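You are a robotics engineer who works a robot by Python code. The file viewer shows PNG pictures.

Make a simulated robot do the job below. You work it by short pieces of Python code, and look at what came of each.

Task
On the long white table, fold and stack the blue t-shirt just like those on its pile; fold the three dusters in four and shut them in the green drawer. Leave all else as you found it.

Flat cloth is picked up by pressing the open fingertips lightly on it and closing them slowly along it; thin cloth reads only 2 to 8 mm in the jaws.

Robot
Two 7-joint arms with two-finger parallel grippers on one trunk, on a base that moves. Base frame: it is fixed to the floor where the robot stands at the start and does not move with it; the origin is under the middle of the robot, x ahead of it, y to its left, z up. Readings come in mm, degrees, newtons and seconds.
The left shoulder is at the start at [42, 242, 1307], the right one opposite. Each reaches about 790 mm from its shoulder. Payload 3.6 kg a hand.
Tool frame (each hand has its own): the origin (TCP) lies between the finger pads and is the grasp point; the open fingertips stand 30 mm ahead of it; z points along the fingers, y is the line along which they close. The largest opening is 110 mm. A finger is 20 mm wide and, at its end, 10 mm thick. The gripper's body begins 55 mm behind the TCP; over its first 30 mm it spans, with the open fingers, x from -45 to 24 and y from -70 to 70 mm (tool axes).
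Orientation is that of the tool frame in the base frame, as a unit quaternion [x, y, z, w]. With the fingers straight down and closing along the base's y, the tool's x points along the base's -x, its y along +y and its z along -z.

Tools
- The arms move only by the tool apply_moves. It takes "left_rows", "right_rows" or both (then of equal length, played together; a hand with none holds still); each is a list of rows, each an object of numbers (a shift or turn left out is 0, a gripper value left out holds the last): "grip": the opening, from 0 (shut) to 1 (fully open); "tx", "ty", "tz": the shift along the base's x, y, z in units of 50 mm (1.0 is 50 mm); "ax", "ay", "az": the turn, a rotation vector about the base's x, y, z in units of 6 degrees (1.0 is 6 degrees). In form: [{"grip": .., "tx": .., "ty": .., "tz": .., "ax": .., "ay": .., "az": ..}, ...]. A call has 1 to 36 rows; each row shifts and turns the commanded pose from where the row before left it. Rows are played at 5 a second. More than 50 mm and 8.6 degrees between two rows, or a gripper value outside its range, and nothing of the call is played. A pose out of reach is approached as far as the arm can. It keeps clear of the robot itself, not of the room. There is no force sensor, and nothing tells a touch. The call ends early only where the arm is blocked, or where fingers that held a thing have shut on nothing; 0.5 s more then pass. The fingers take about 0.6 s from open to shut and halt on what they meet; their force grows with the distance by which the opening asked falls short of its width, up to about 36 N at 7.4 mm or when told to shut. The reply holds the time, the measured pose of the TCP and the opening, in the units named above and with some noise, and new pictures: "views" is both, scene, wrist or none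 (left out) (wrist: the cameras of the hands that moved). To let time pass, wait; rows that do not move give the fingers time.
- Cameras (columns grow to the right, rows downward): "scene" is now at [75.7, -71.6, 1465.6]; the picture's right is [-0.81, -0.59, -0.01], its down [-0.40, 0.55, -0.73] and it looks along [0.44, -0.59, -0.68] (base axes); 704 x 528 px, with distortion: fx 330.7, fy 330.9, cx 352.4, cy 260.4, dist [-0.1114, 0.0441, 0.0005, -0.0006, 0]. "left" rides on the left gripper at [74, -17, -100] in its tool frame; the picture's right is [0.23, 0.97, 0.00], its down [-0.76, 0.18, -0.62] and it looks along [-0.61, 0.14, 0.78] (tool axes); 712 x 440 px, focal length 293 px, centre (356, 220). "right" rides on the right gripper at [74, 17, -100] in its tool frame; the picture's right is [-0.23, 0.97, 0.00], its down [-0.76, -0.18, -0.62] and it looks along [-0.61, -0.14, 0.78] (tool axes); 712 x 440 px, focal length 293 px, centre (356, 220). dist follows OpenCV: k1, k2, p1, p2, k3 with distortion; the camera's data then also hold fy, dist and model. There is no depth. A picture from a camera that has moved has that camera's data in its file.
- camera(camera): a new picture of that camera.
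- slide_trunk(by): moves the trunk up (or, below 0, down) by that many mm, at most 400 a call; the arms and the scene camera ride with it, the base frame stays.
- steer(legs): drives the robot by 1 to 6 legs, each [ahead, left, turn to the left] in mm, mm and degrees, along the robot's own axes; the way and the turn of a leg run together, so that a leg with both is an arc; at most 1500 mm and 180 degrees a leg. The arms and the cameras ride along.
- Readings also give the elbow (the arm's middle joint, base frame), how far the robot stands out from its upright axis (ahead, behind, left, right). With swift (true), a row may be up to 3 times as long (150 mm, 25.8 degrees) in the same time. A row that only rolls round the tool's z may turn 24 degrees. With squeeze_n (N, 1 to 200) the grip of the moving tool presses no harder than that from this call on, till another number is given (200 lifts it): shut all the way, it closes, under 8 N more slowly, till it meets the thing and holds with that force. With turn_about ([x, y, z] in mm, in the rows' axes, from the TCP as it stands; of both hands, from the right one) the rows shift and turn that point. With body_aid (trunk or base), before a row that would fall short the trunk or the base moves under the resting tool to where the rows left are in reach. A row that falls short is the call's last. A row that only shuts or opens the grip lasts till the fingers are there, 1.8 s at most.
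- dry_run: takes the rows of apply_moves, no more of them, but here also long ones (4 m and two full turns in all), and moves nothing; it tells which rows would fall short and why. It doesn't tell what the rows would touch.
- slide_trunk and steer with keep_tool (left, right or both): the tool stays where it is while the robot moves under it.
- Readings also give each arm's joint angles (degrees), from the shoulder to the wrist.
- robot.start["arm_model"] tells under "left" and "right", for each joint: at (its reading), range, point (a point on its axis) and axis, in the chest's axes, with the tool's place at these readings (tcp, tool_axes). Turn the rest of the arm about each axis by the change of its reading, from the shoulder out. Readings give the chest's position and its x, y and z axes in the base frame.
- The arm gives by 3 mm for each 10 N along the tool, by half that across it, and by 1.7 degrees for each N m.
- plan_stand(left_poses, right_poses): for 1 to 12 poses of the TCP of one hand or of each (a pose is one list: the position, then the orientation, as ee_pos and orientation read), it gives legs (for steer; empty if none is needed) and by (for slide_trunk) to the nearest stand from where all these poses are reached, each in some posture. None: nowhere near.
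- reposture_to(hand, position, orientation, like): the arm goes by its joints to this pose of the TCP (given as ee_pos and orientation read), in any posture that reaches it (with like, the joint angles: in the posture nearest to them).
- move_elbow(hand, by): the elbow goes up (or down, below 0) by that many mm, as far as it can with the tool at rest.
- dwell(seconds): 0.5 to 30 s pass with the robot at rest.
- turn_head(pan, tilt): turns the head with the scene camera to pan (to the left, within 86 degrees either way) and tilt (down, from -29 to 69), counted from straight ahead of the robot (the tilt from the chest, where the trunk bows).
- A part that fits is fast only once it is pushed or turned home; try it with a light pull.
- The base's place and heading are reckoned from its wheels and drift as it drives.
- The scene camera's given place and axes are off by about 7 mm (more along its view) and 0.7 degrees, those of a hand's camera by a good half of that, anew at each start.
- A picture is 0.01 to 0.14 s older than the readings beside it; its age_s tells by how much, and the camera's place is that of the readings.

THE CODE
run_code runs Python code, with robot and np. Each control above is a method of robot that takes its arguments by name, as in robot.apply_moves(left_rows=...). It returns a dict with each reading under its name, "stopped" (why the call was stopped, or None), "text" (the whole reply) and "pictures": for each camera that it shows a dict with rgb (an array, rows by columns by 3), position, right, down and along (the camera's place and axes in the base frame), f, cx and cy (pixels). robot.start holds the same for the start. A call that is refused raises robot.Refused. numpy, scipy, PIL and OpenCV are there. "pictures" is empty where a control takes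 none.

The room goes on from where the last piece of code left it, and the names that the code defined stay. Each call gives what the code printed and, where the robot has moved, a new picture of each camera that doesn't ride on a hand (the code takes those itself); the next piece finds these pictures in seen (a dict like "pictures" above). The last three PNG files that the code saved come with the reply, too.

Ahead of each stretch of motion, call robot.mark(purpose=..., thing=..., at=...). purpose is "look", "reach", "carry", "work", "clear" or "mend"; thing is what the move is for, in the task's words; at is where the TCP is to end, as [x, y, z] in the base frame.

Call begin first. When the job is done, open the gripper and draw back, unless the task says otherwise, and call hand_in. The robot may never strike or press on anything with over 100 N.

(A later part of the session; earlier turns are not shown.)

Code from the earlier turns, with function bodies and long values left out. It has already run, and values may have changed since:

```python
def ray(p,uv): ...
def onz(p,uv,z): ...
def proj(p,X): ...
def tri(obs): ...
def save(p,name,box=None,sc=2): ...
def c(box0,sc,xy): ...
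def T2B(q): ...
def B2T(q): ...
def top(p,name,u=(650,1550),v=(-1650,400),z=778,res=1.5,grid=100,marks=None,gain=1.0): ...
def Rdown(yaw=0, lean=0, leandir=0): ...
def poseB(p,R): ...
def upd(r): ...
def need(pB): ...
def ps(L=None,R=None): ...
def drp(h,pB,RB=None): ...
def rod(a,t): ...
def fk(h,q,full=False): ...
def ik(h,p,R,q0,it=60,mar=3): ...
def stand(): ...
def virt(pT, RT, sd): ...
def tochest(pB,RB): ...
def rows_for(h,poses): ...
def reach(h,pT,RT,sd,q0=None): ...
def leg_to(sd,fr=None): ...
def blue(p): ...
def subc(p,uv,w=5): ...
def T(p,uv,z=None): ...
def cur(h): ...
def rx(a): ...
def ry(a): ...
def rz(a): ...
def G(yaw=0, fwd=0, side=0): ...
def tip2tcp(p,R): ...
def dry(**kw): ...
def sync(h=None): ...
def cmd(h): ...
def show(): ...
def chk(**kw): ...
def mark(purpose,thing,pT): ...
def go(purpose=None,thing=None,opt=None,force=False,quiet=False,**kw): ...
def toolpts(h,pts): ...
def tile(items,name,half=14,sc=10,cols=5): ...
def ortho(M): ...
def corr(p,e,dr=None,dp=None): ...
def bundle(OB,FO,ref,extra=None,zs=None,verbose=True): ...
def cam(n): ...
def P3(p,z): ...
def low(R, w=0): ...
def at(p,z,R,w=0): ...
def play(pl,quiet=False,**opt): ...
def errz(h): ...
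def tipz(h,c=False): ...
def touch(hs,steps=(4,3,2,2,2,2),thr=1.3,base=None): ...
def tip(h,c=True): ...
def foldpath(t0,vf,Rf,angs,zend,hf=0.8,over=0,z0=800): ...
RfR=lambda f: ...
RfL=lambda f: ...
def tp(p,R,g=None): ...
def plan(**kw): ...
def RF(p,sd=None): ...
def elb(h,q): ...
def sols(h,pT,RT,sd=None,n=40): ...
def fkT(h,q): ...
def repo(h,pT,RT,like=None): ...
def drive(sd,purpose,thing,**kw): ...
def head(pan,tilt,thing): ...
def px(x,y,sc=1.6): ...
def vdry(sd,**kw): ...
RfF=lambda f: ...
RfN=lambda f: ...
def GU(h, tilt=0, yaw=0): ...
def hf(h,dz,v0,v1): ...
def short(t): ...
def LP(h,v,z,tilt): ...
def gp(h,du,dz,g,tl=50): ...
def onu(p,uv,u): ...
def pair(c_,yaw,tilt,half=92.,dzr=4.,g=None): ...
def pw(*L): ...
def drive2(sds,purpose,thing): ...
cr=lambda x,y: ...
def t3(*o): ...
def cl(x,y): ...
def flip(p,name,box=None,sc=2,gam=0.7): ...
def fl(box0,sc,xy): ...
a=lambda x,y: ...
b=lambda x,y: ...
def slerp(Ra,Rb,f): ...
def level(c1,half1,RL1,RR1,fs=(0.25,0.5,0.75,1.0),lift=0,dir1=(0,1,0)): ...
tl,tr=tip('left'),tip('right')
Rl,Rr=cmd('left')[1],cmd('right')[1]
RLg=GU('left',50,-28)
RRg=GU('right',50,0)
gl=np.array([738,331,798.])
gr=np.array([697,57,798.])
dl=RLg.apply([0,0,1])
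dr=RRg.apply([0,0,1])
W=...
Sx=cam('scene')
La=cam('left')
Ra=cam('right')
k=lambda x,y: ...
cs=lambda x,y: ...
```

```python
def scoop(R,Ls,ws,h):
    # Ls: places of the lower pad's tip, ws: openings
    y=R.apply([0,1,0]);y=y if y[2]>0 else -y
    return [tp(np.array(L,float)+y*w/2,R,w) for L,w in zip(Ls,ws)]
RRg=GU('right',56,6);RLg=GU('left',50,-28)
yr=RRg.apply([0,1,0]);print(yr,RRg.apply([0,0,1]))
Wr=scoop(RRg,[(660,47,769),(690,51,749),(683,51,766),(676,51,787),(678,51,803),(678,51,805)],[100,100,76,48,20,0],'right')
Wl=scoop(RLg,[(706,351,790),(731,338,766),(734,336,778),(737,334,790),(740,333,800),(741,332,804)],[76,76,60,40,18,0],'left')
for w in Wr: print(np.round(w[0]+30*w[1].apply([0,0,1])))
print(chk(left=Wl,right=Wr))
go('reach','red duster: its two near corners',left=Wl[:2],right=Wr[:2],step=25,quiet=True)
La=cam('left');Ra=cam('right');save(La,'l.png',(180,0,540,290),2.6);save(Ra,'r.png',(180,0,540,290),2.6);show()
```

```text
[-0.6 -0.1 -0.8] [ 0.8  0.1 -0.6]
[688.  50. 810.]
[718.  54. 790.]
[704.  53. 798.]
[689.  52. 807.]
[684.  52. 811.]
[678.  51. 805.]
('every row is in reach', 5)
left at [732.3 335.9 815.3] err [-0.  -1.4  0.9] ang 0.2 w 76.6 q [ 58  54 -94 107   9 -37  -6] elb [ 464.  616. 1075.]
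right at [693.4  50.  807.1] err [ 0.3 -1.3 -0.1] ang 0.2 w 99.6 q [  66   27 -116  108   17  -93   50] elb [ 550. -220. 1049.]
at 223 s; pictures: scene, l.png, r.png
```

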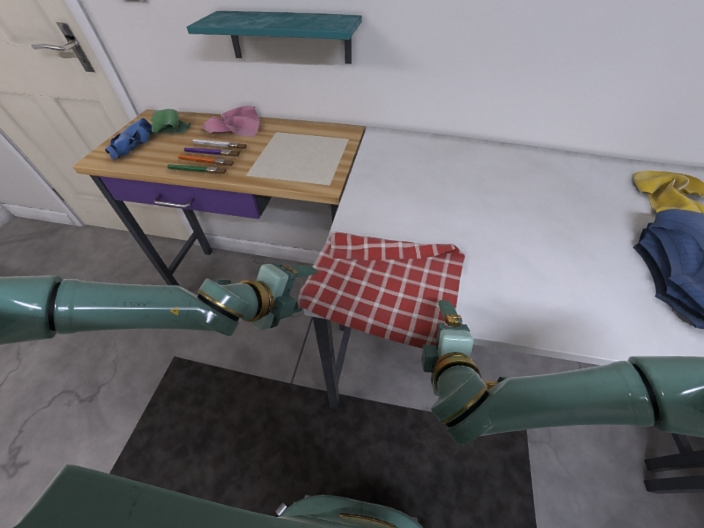

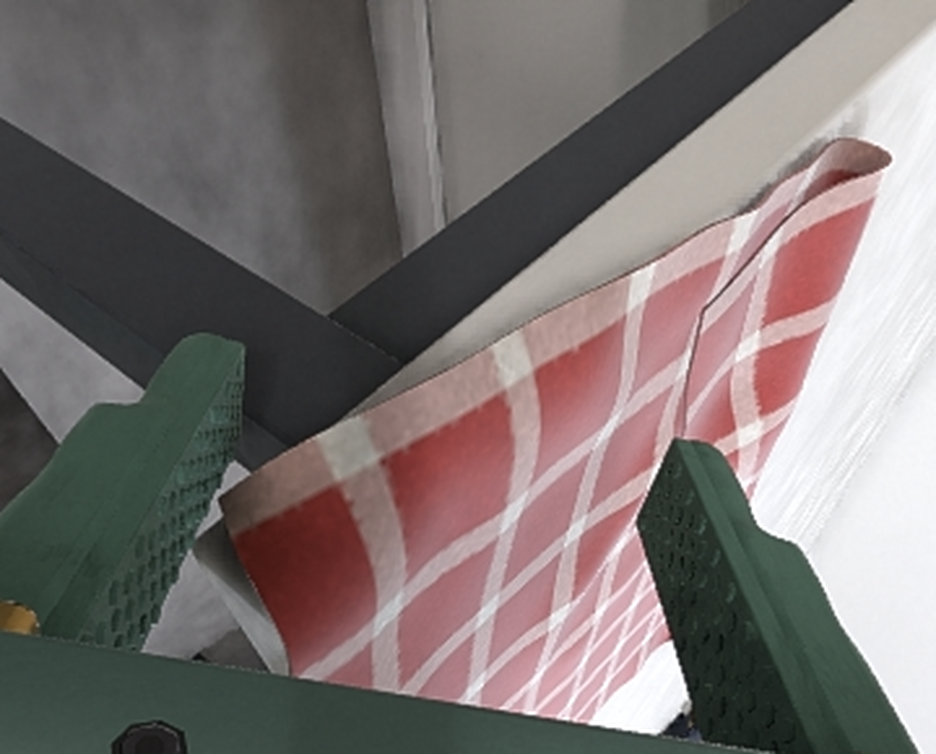

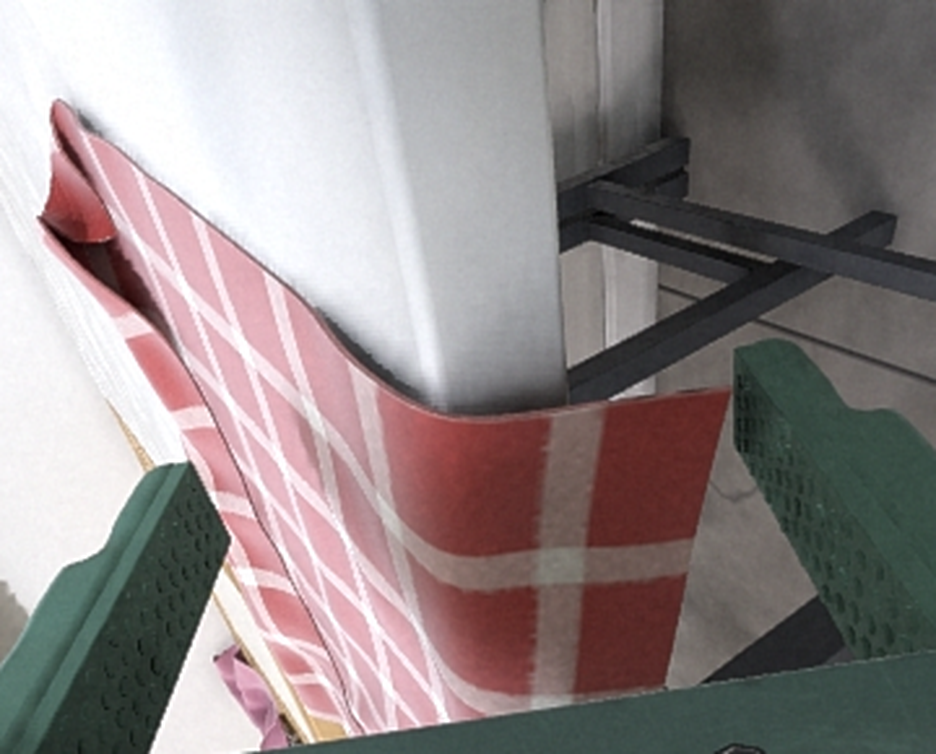

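```python
print((proj(Ra,T2B(np.array([676,36,766.])))[0]+.5-[180,0])*2.6,(proj(La,T2B(np.array([713,344,788.])))[0]+.5-[180,0])*2.6)
go(left=Wl[2:],right=Wr[2:],step=9)
La=cam('left');Ra=cam('right');save(La,'l.png',(180,0,540,290),2.6);save(Ra,'r.png',(180,0,540,290),2.6)
```

```text
[727.6 399.5] [232.4 491.7]
left at [720.6 341.8 824.4] err [-0.1 -1.   1.1] ang 0.2 w 2.1 q [ 57  56 -94 110   9 -38  -6] elb [ 456.  626. 1082.]
right at [653.6  46.8 821.2] err [ 0.3 -1.6 -0.6] ang 0.3 w 1.9 q [  62   30 -114  117   17 -102   50] elb [ 535. -234. 1037.]
at 225 s; pictures: scene, l.png, r.png
```

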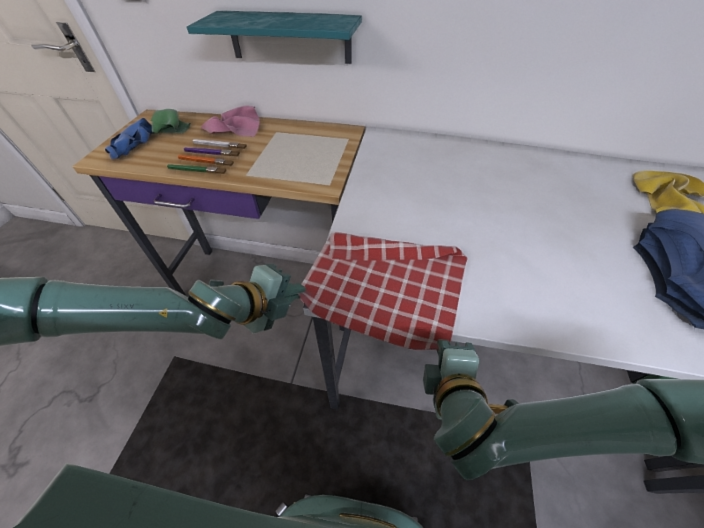

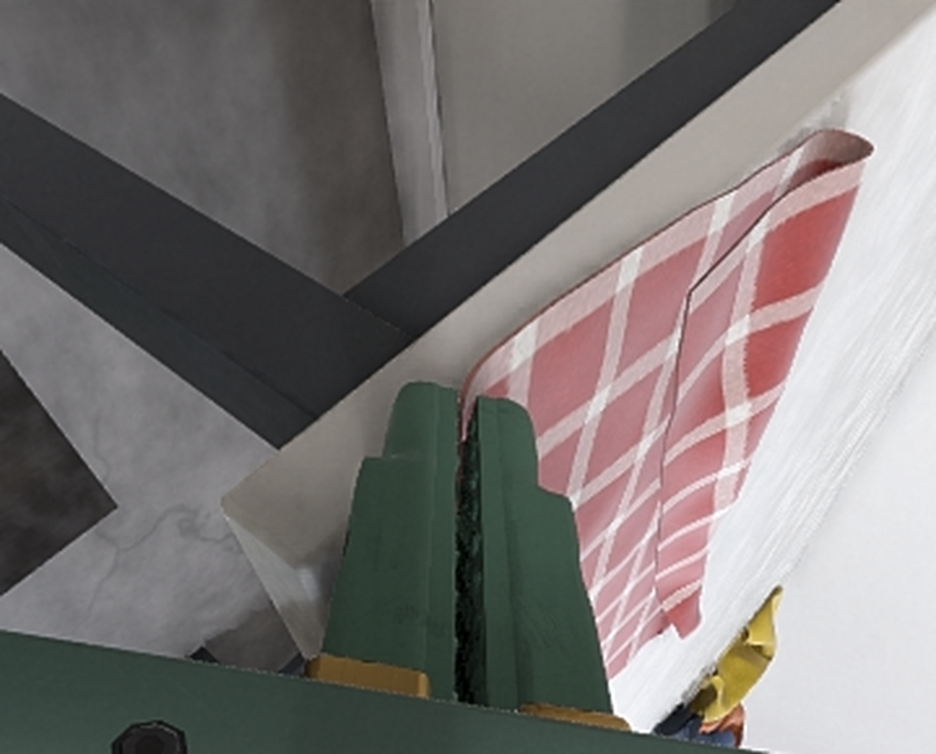

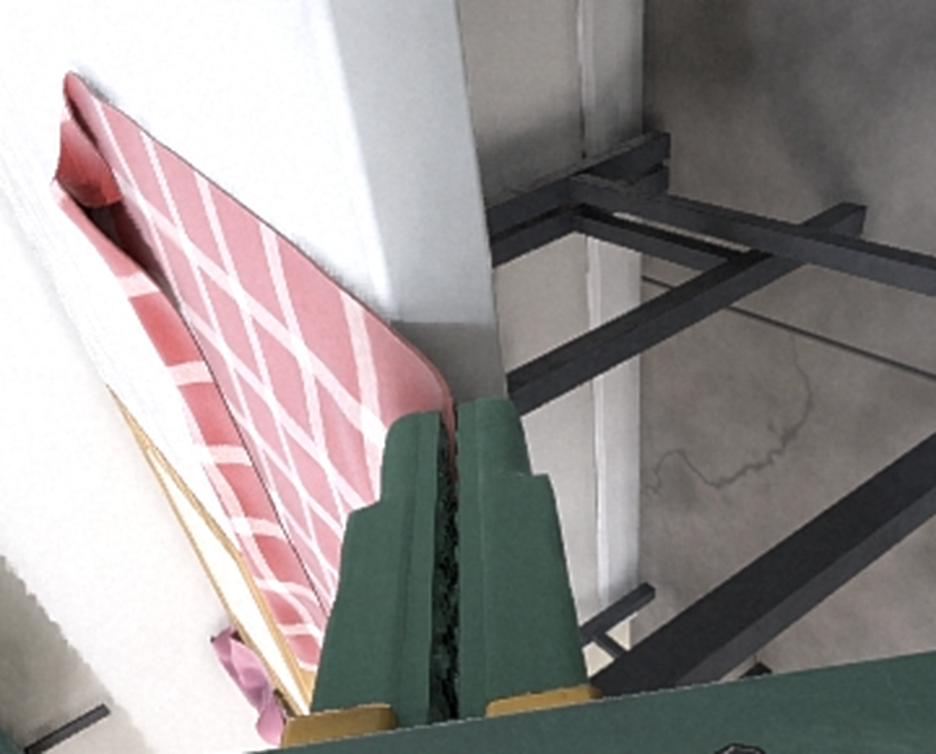

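```python
def pairi(c_,yaw,tilt,half,inl=0,inr=0,g=None,dzr=4.):
    o={}
    for h,sg,i in(('left',1,inl),('right',-1,inr)):
        R=rz(yaw)*ry(-tilt)*rx(-sg*i)*G(-90*sg)
        o[h]=tp(np.array(c_,float)+rz(yaw).apply([0,sg*half,0])+[0,0,dzr if h=='right' else 0],R,g)
    return o
def halfpath(p0,yaw,L,half,inl,inr,dep=20):
    # p0: middle of where the raw edges shall lie; the crease lies towards yaw
    e=rz(yaw).apply([1,0,0]);Z=np.array([0,0,1.]);p0=np.array([p0[0],p0[1],800.]);l=L-dep
    P=[(-10,l+25,12),(20,l-12,8),(85,l-62,4),(150,l-128,4),(135,112,12),(95,72,22),(50,36,28),(dep+2,16,30)]
    return [pairi(p0+e*x+Z*z,yaw,t,half,inl,inr) for x,z,t in P]
for yaw,p0,cands in((90,(828,158),[(480,-150,55),(450,-120,50),(500,-170,60),(420,-80,45),(520,-200,65),(400,-30,40)]),):
    H=halfpath(p0,yaw,306,142,16,8)
    for sd in cands:
        print(sd,vdry(sd,**pw(*H)))
```

```text
(480, -150, 55) every row is in reach
(450, -120, 50) right hand would fall short: row 4 (row 4: the arm is stretched; short by 11.0 mm and 0.0 degrees; another posture of the arm reaches the last pose; with body_aid the robot looks for a place from which the rows are in reach)
(500, -170, 60) every row is in reach
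(420, -80, 45) right hand would fall short: row 4 (row 4: the arm is stretched; short by 21.0 mm and 0.0 degrees; another posture of the arm reaches the last pose; with body_aid the robot looks for a place from which the rows are in reach)
(520, -200, 65) every row is in reach
(400, -30, 40) right hand would fall short: row 4 (row 4: the arm is stretched; short by 12.0 mm and 0.0 degrees; another posture of the arm reaches the last pose; with body_aid the robot looks for a place from which the rows are in reach)
at 225 s; pictures: scene
```

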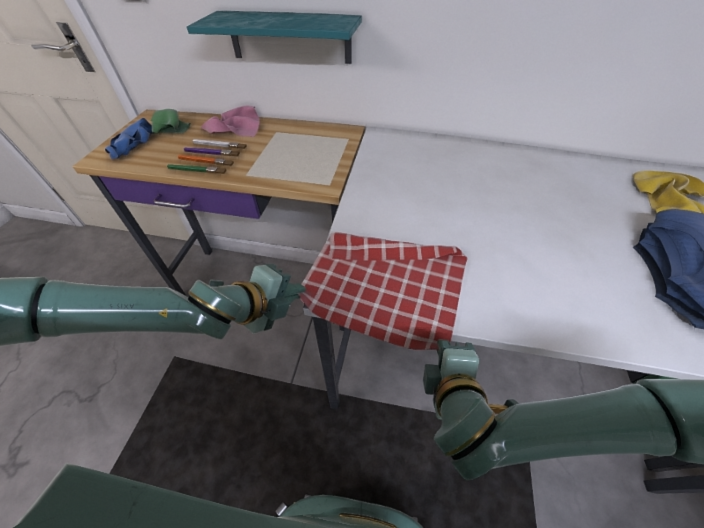

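```python
W=pw(pairi((735,188,890),-9,38,143,16,9),pairi((750,150,1020),3,22,142,16,8),pairi((690,40,1125),26,13,142,16,8))
print(chk(**W))
go('carry','red duster: lift it by two corners',**W,step=40)
Sx=cam('scene');save(Sx,'s.png',None,1.7)
```

```text
('every row is in reach', 13)
left at [ 617.7  171.4 1154.1] err [-0.6 -0.8  1. ] ang 0.3 w 1.9 q [131  25 -98 125 124 -86  59] elb [ 555.  488. 1369.]
right at [ 747.7  -95.8 1157.7] err [-0.4 -1.5 -0.2] ang 0.2 w 1.9 q [ 107   52  -79  100  138 -112  -30] elb [ 521. -329. 1250.]
at 229 s; pictures: scene, s.png
```

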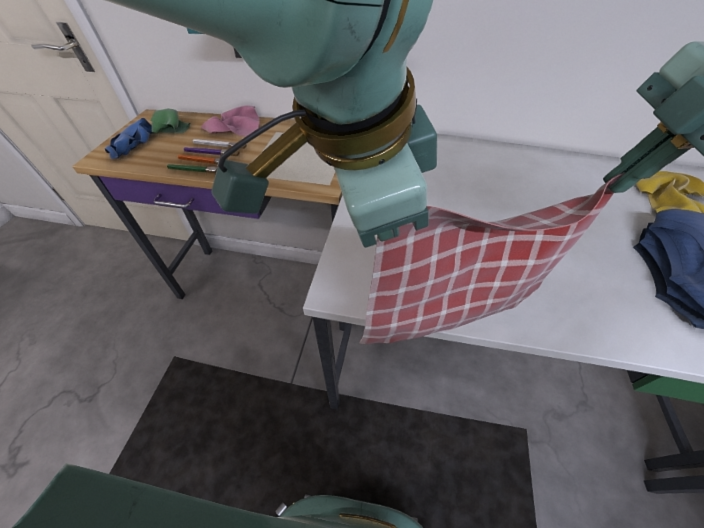

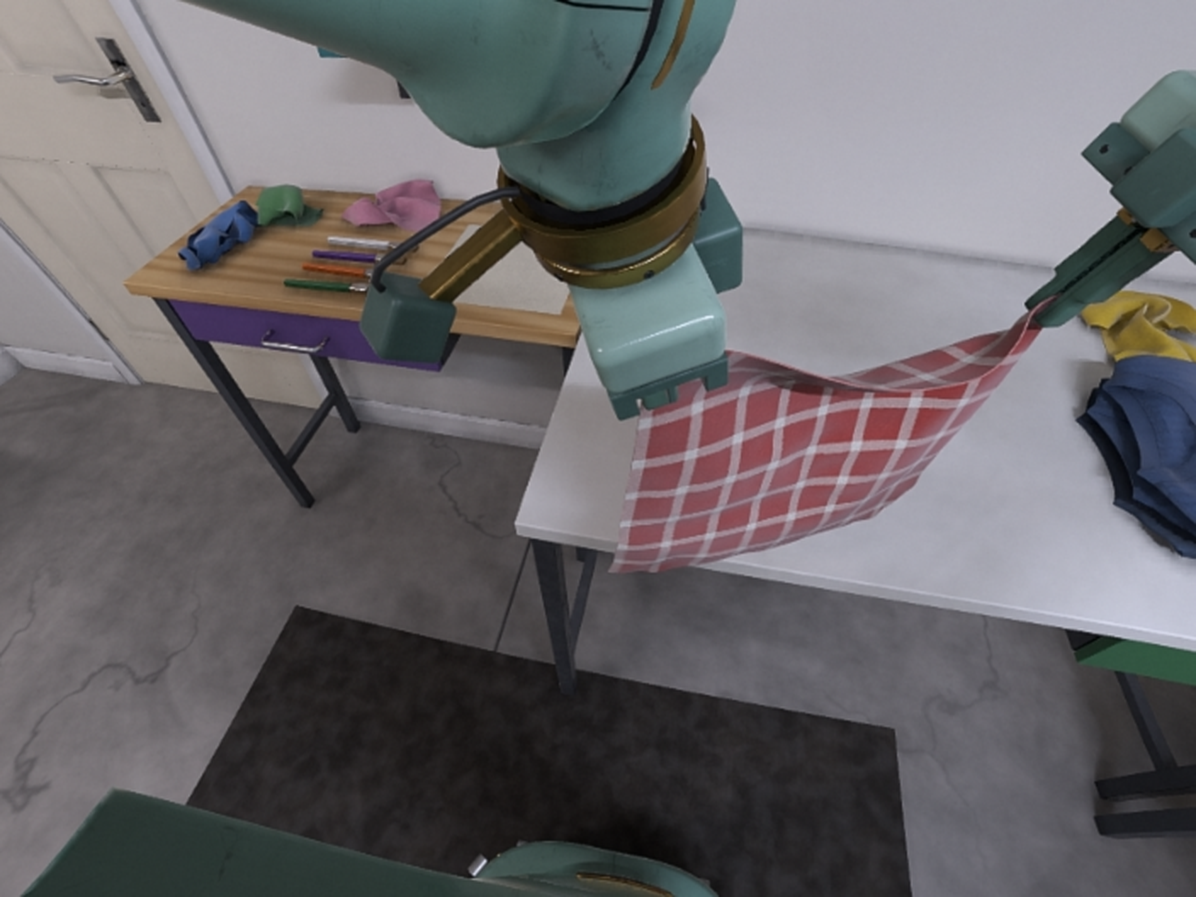

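```python
Sx=drive((510,-160,60),'carry','red duster: to its place at the table edge')
Sx=head(-8,52,'red duster');save(Sx,'s.png',None,1.7);top(Sx,'t.png',u=(600,1100),v=(-150,400),z=800,res=0.6,grid=50);print(tip('left'),tip('right'))
```

```text
['stands out: [560.0, 290.0, 400.0, 540.0]'] None stand [ 513.4 -169.8   59.7]
[ 683.3  175.6 1125.9] [ 966.9  152.6 1129. ]
at 234 s; pictures: scene, s.png, t.png
```

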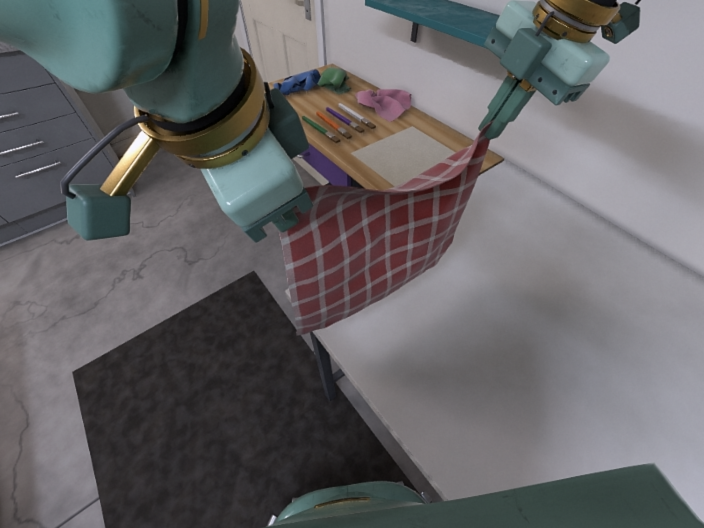

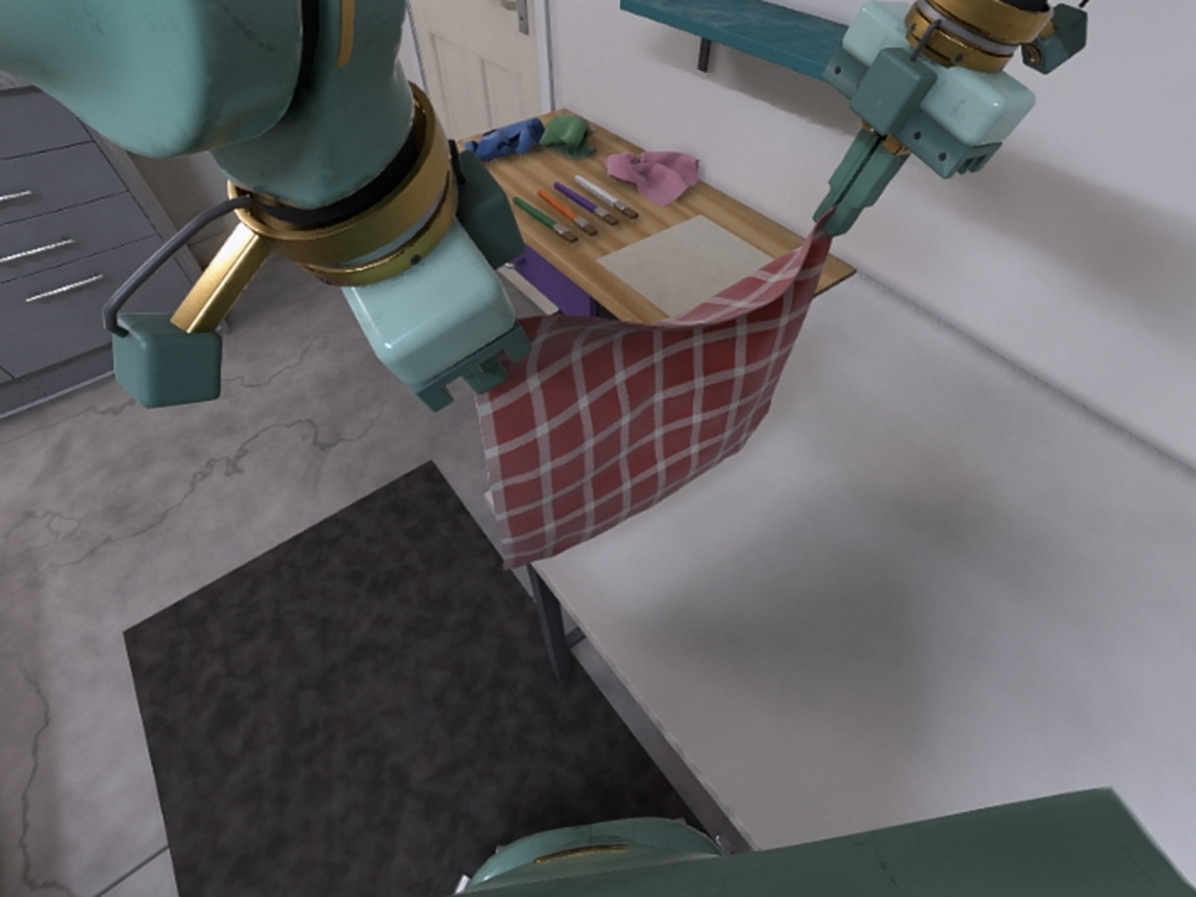

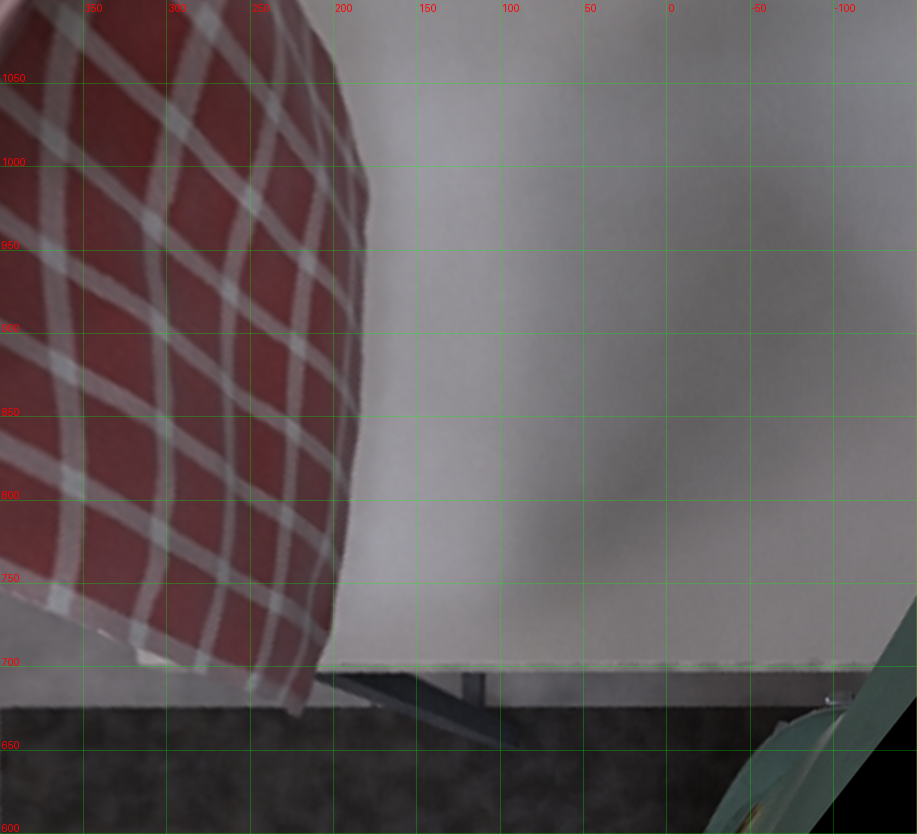

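```python
La=cam('left');Ra=cam('right');save(La,'l.png',None,1.6);save(Ra,'r.png',None,1.6);save(Sx,'s.png',(260,110,510,350),4.5)
```

```text
at 234 s; pictures: l.png, r.png, s.png
```

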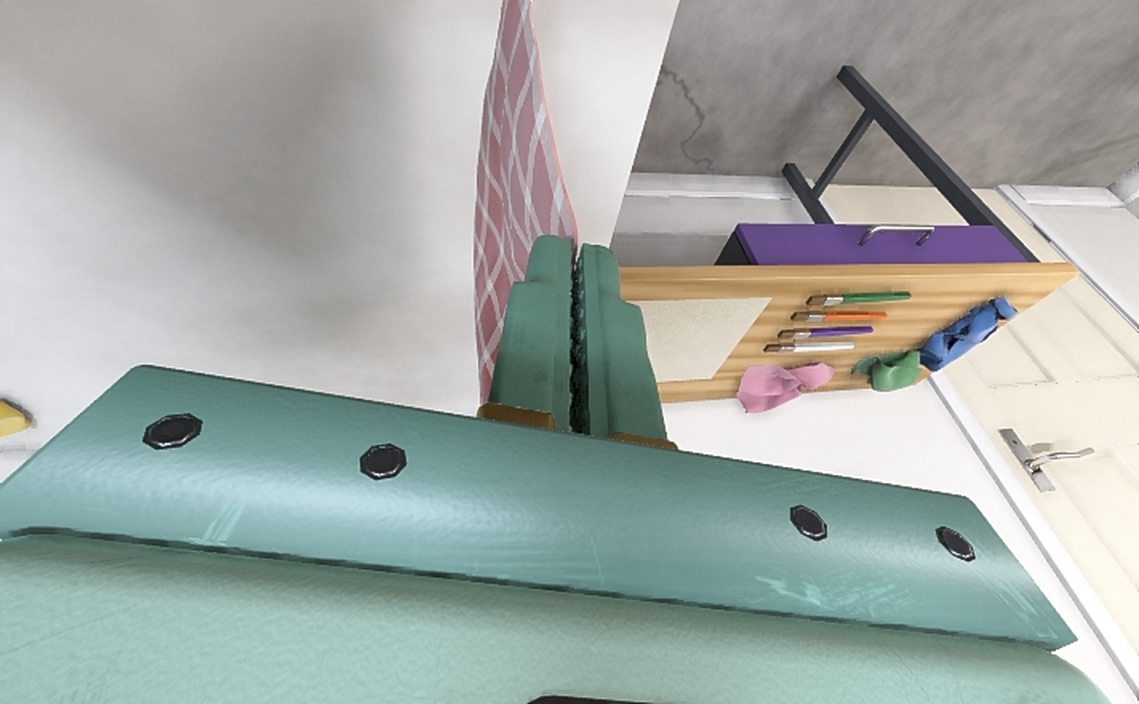

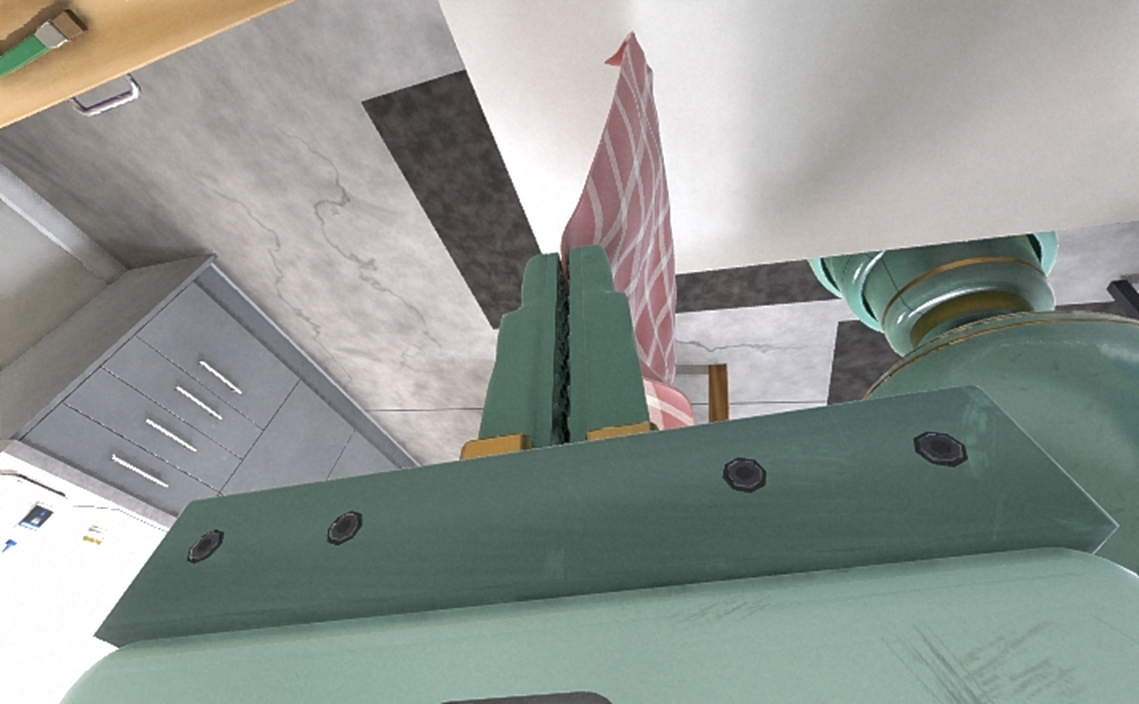

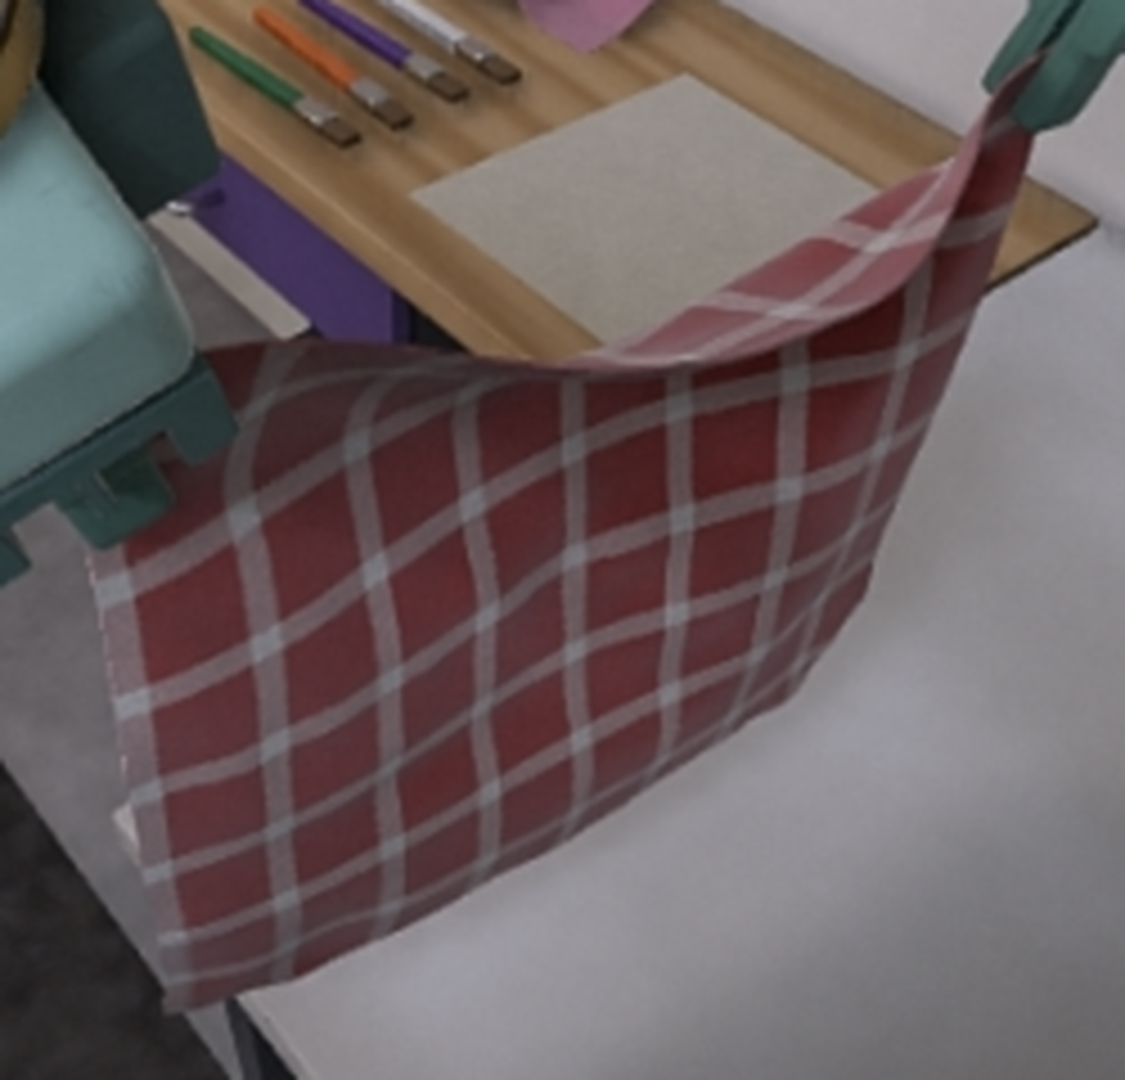

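```python
save(Ra,'r.png',(350,0,440,90),11)
cr=lambda x,y:c((0,0),1.6,(x,y));cs=lambda x,y:c((260,110),4.5,(x,y))
print('side kink',t3((Ra,cr(633,33)),(Sx,cs(868,585))),'bottom kink',t3((Ra,cr(652,70)),(Sx,cs(795,695))))
```

```text
side kink (array([976., 154., 910.]), [0.4, 0.4]) bottom kink (array([941., 152., 868.]), [0.5, 0.5])
at 234 s; pictures: r.png
```

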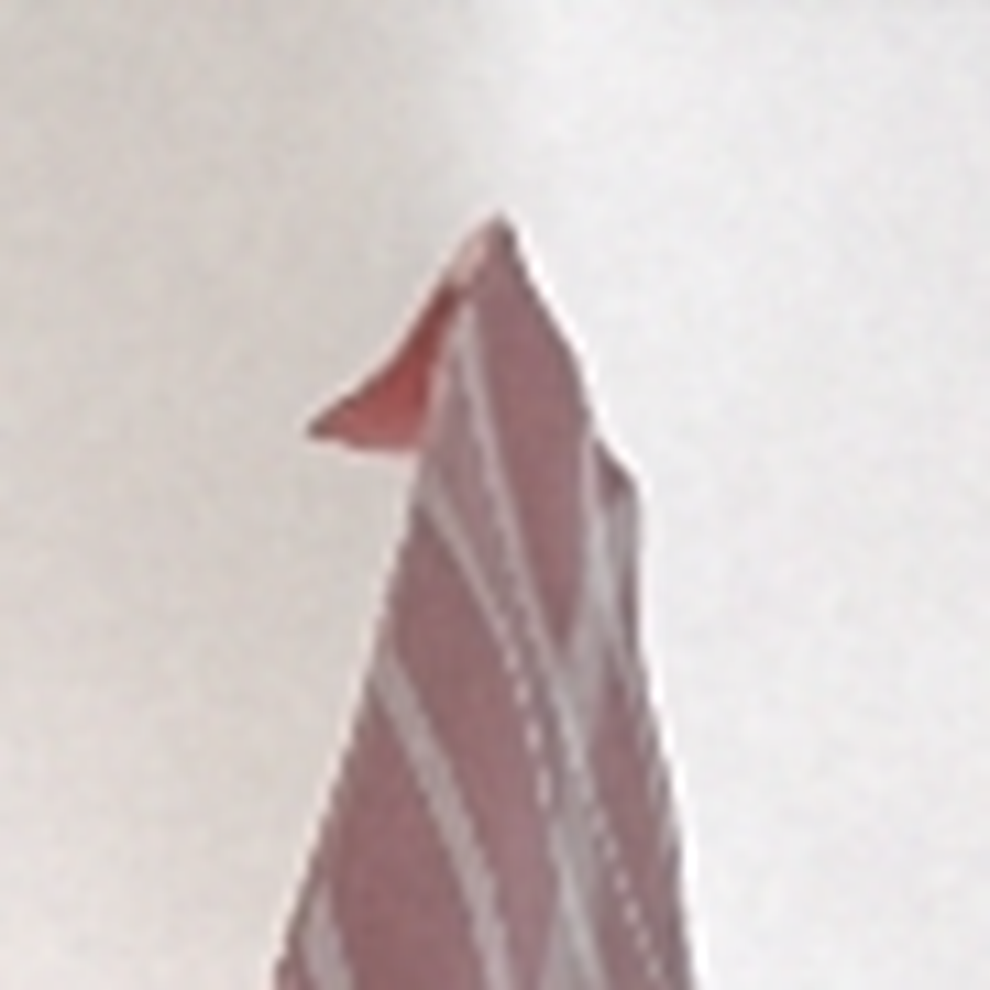

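```python
P=[((750,200,1125),52,12),((655,232,1100),14,14),((650,235,990),10,18),((680,235,945),8,18),((760,232,925),8,15),((850,228,1035),10,12),((850,205,1120),30,12)]
H=[pairi(p,y,t,145,16,8) for p,y,t in P]
print(chk(**pw(*H[:4])));print(vdry(tuple(stand()),**pw(*H)))
```

```text
("right hand would fall short: row 12, 13, 14 (row 12: the arm would meet the robot's body; short by 21.0 mm and 1.0 degrees; the last pose is in reach with the trunk moved by 50.0 mm; with body_aid the robot looks for a place from which the rows are in reach)", 15)
right hand would fall short: row 3, 4, 5 (row 3: the arm would meet the robot's body; short by 61.0 mm and 3.0 degrees; another posture of the arm reaches the last pose; with body_aid the robot looks for a place from which the rows are in reach)
at 234 s; pictures: scene
```

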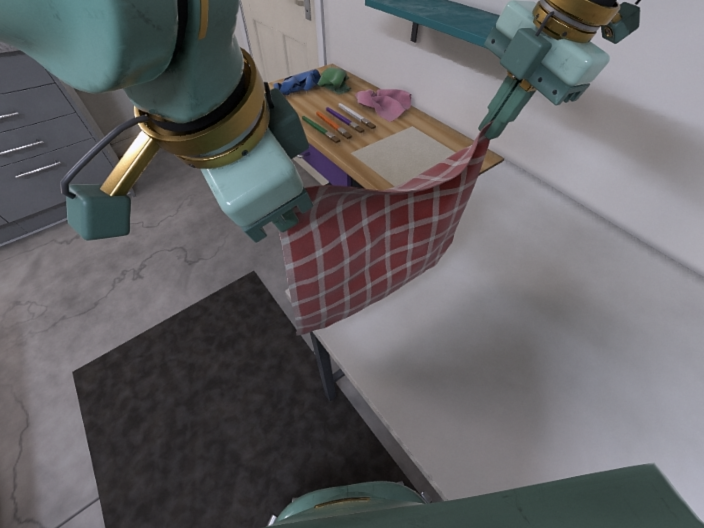

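```python
for dv,yw,tl,inr in((50,12,5,4),(70,14,5,2),(90,15,3,0)):
    P=[((750,200+dv*.7,1125),52,10),((645,232+dv,1100),yw+4,tl+3),((642,235+dv,990),yw,tl),((675,235+dv,945),yw,tl),((755,232+dv,925),yw,tl),((845,228+dv*.8,1035),yw+2,tl+3),((845,205+dv*.5,1120),35,10)]
    H=[pairi(p,y,t,145,16,inr) for p,y,t in P]
    print(dv,chk(**pw(*H)))
```

```text
50 ('left hand would fall short: row 18, 19 (row 18: the arm is stretched; short by 22.0 mm and 0.0 degrees; another posture of the arm reaches the last pose; with body_aid the robot looks for a place from which the rows are in reach)', 24)
70 ('left hand would fall short: row 17, 18, 19 (row 17: the arm is stretched; short by 14.0 mm and 0.0 degrees; another posture of the arm reaches the last pose; with body_aid the robot looks for a place from which the rows are in reach)', 24)
90 ('left hand would fall short: row 16, 17, 18, 19 (row 16: the arm is stretched; short by 20.0 mm and 0.0 degrees; another posture of the arm reaches the last pose; with body_aid the robot looks for a place from which the rows are in reach)', 24)
at 234 s; pictures: scene
```

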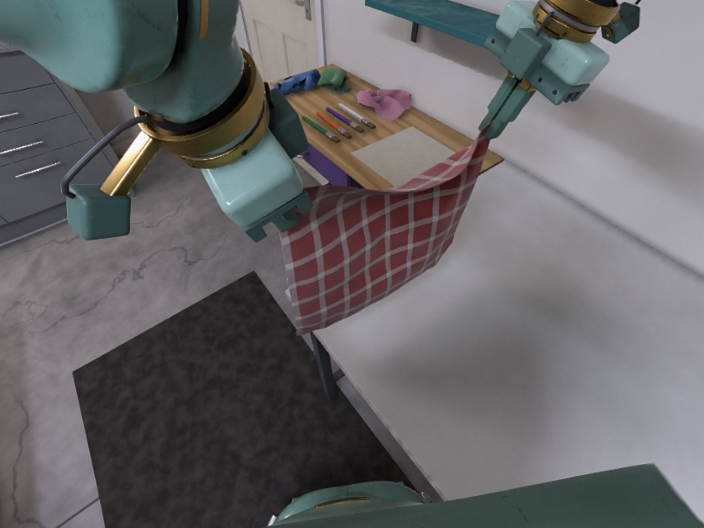

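```python
P=[((745,235,1125),52,10,14),((640,280,1100),17,8,10),((638,282,995),14,5,6),((668,280,950),15,5,6),((735,272,928),22,8,6),((800,258,1030),30,10,8),((815,225,1120),48,10,12)]
H=[pairi(p,y,t,145,il,4) for p,y,t,il in P]
print(chk(**pw(*H)))
go('mend','red duster: wipe its turned corner open on the table edge',**pw(*H[:4]),step=40)
Sx=cam('scene');Ra=cam('right');save(Ra,'r.png',None,1.6);save(Sx,'s.png',None,1.6)
```

```text
('every row is in reach', 23)
left at [627.1 422.5 979.3] err [-0.   0.1 -0.4] ang 0.2 w 1.9 q [  89   34  -84   76  121 -102  -62] elb [ 341.  320. 1173.]
right at [703.8 137.4 983.7] err [ 0.3  0.2 -0.1] ang 0.2 w 1.9 q [ 115   10 -114  117  112  -78   81] elb [ 928.   10. 1294.]
at 239 s; pictures: scene, r.png, s.png
```

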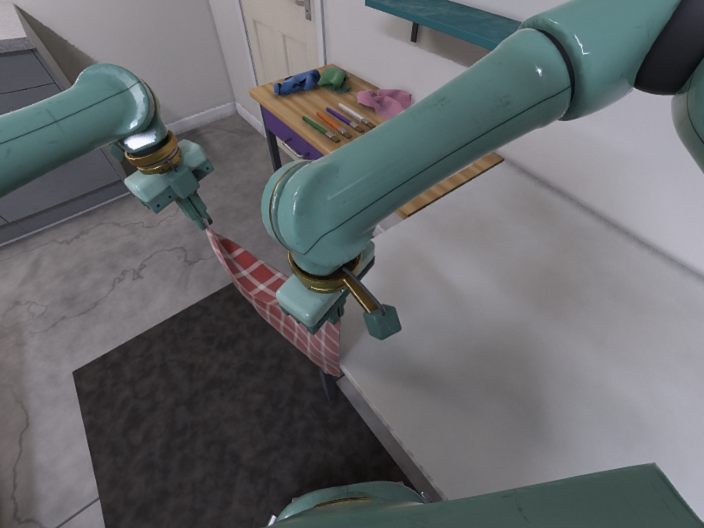

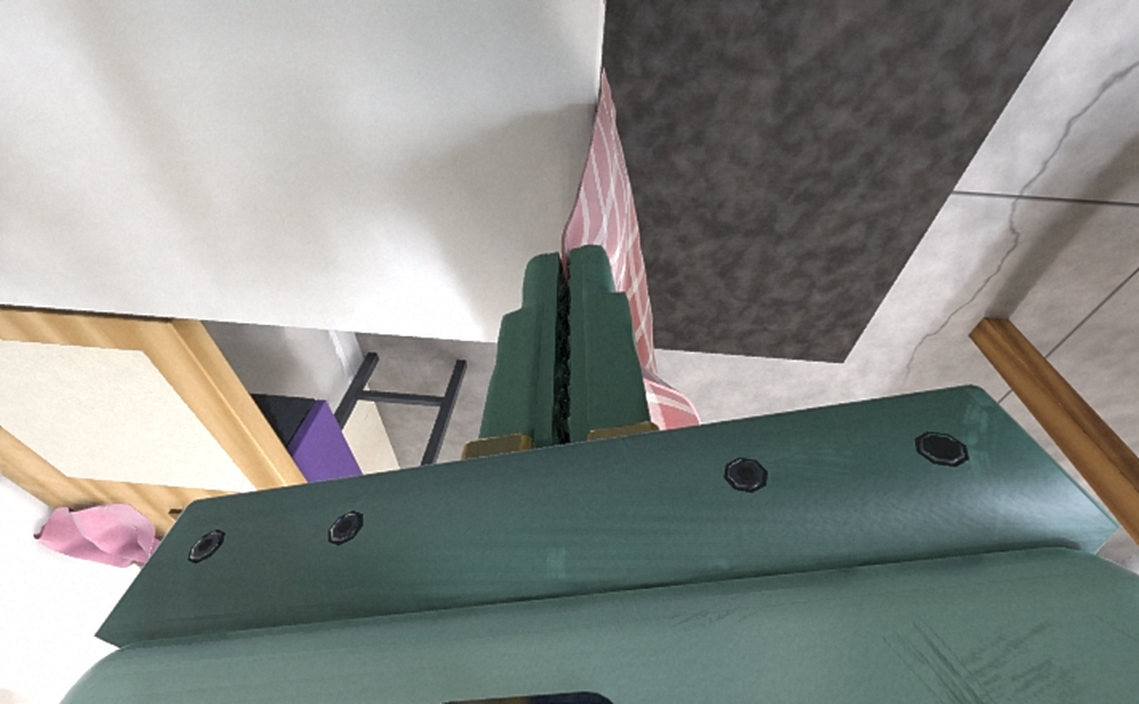

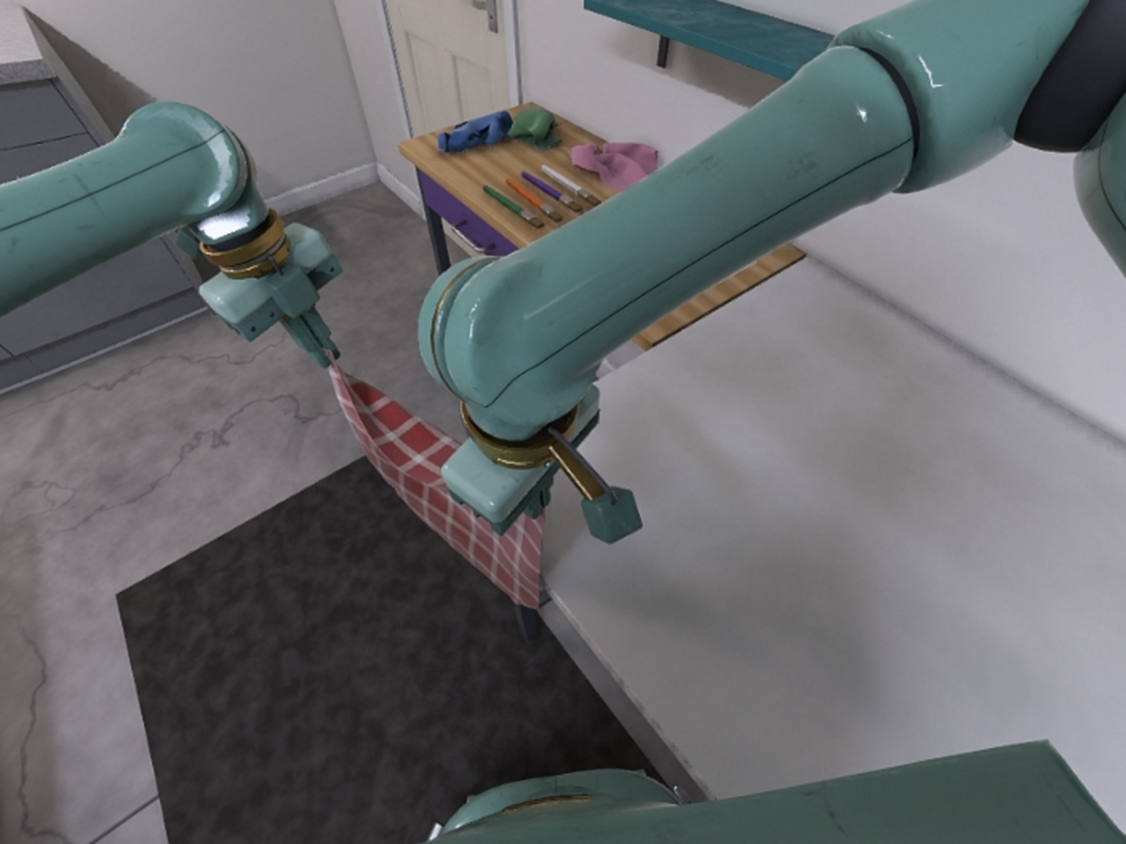

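```python
go(**pw(*H[4:]),step=28)
Sx=cam('scene');Ra=cam('right');save(Ra,'r.png',None,1.6);save(Sx,'s.png',None,1.6)
```

```text
left at [ 700.1  321.9 1148.7] err [ 0.9 -0.5 -0.2] ang 0.2 w 1.9 q [ 111   30  -87   92  133 -101   -8] elb [ 365.  313. 1278.]
right at [ 921.5  122.2 1153.4] err [ 0.7 -0.5 -0.1] ang 0.2 w 1.9 q [ 130   48 -106  113  136 -100   15] elb [1036. -171. 1328.]
at 244 s; pictures: scene, r.png, s.png
```

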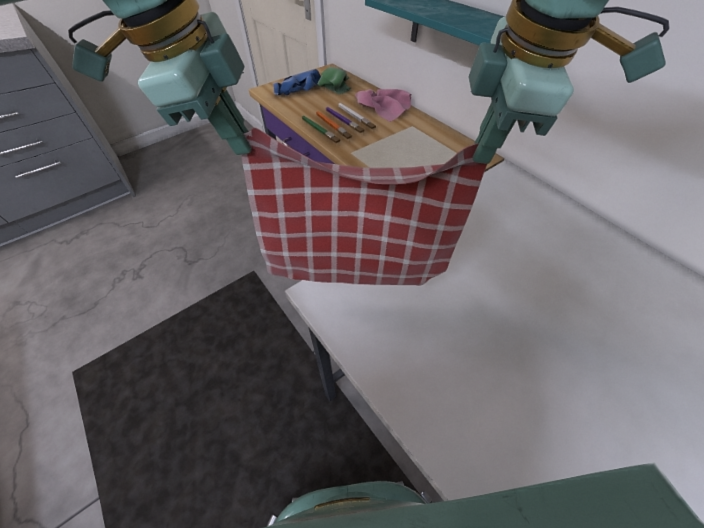

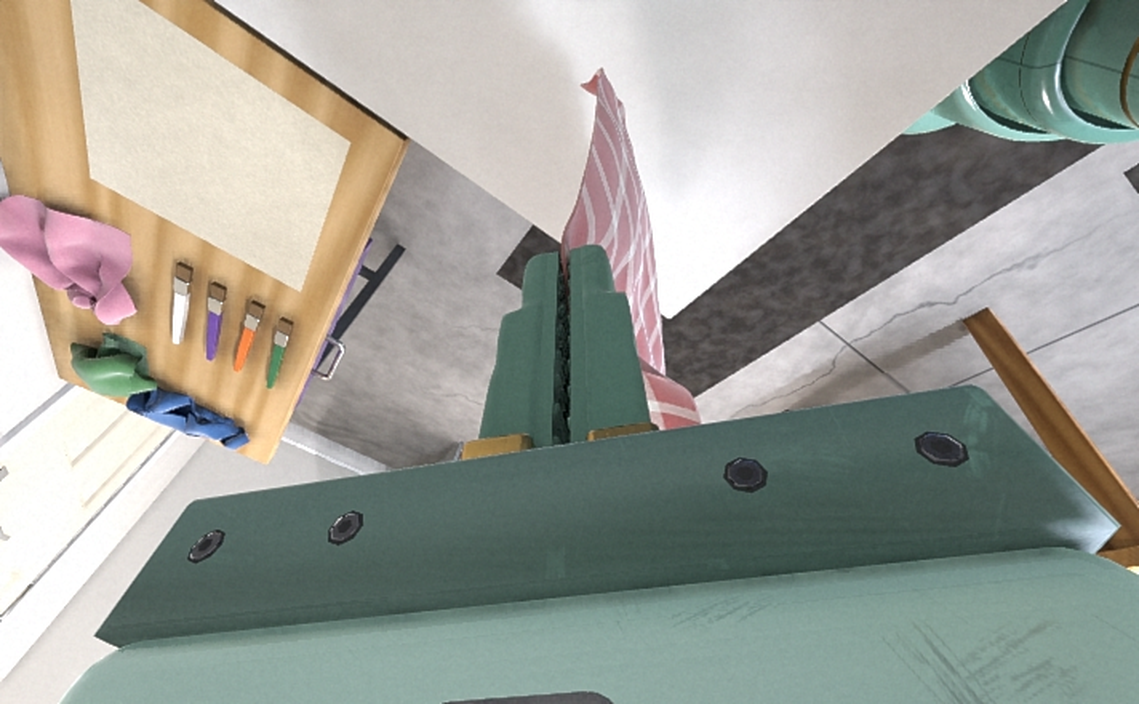

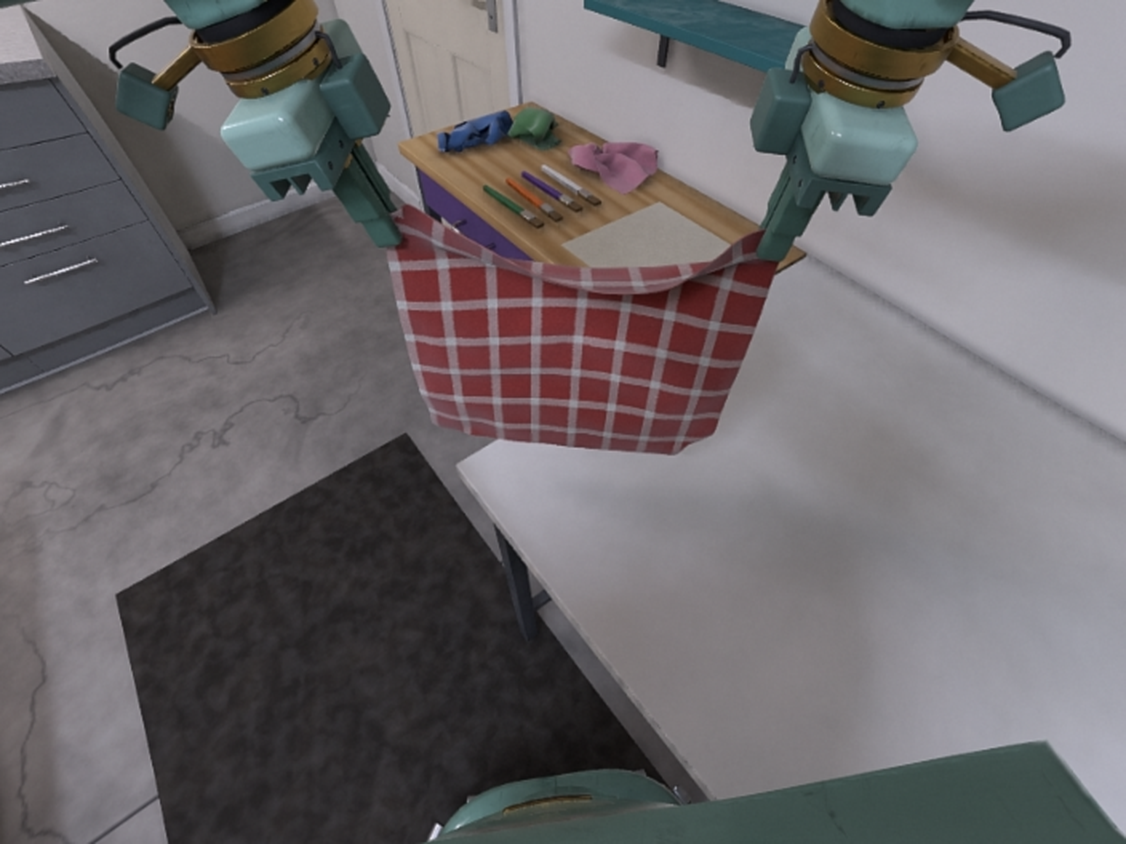

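```python
La=cam('left');save(Ra,'r.png',(335,20,415,100),12);save(Sx,'s.png',(390,230,470,300),12);save(La,'l.png',None,1.6)
```

```text
at 246 s; pictures: r.png, s.png, l.png
```

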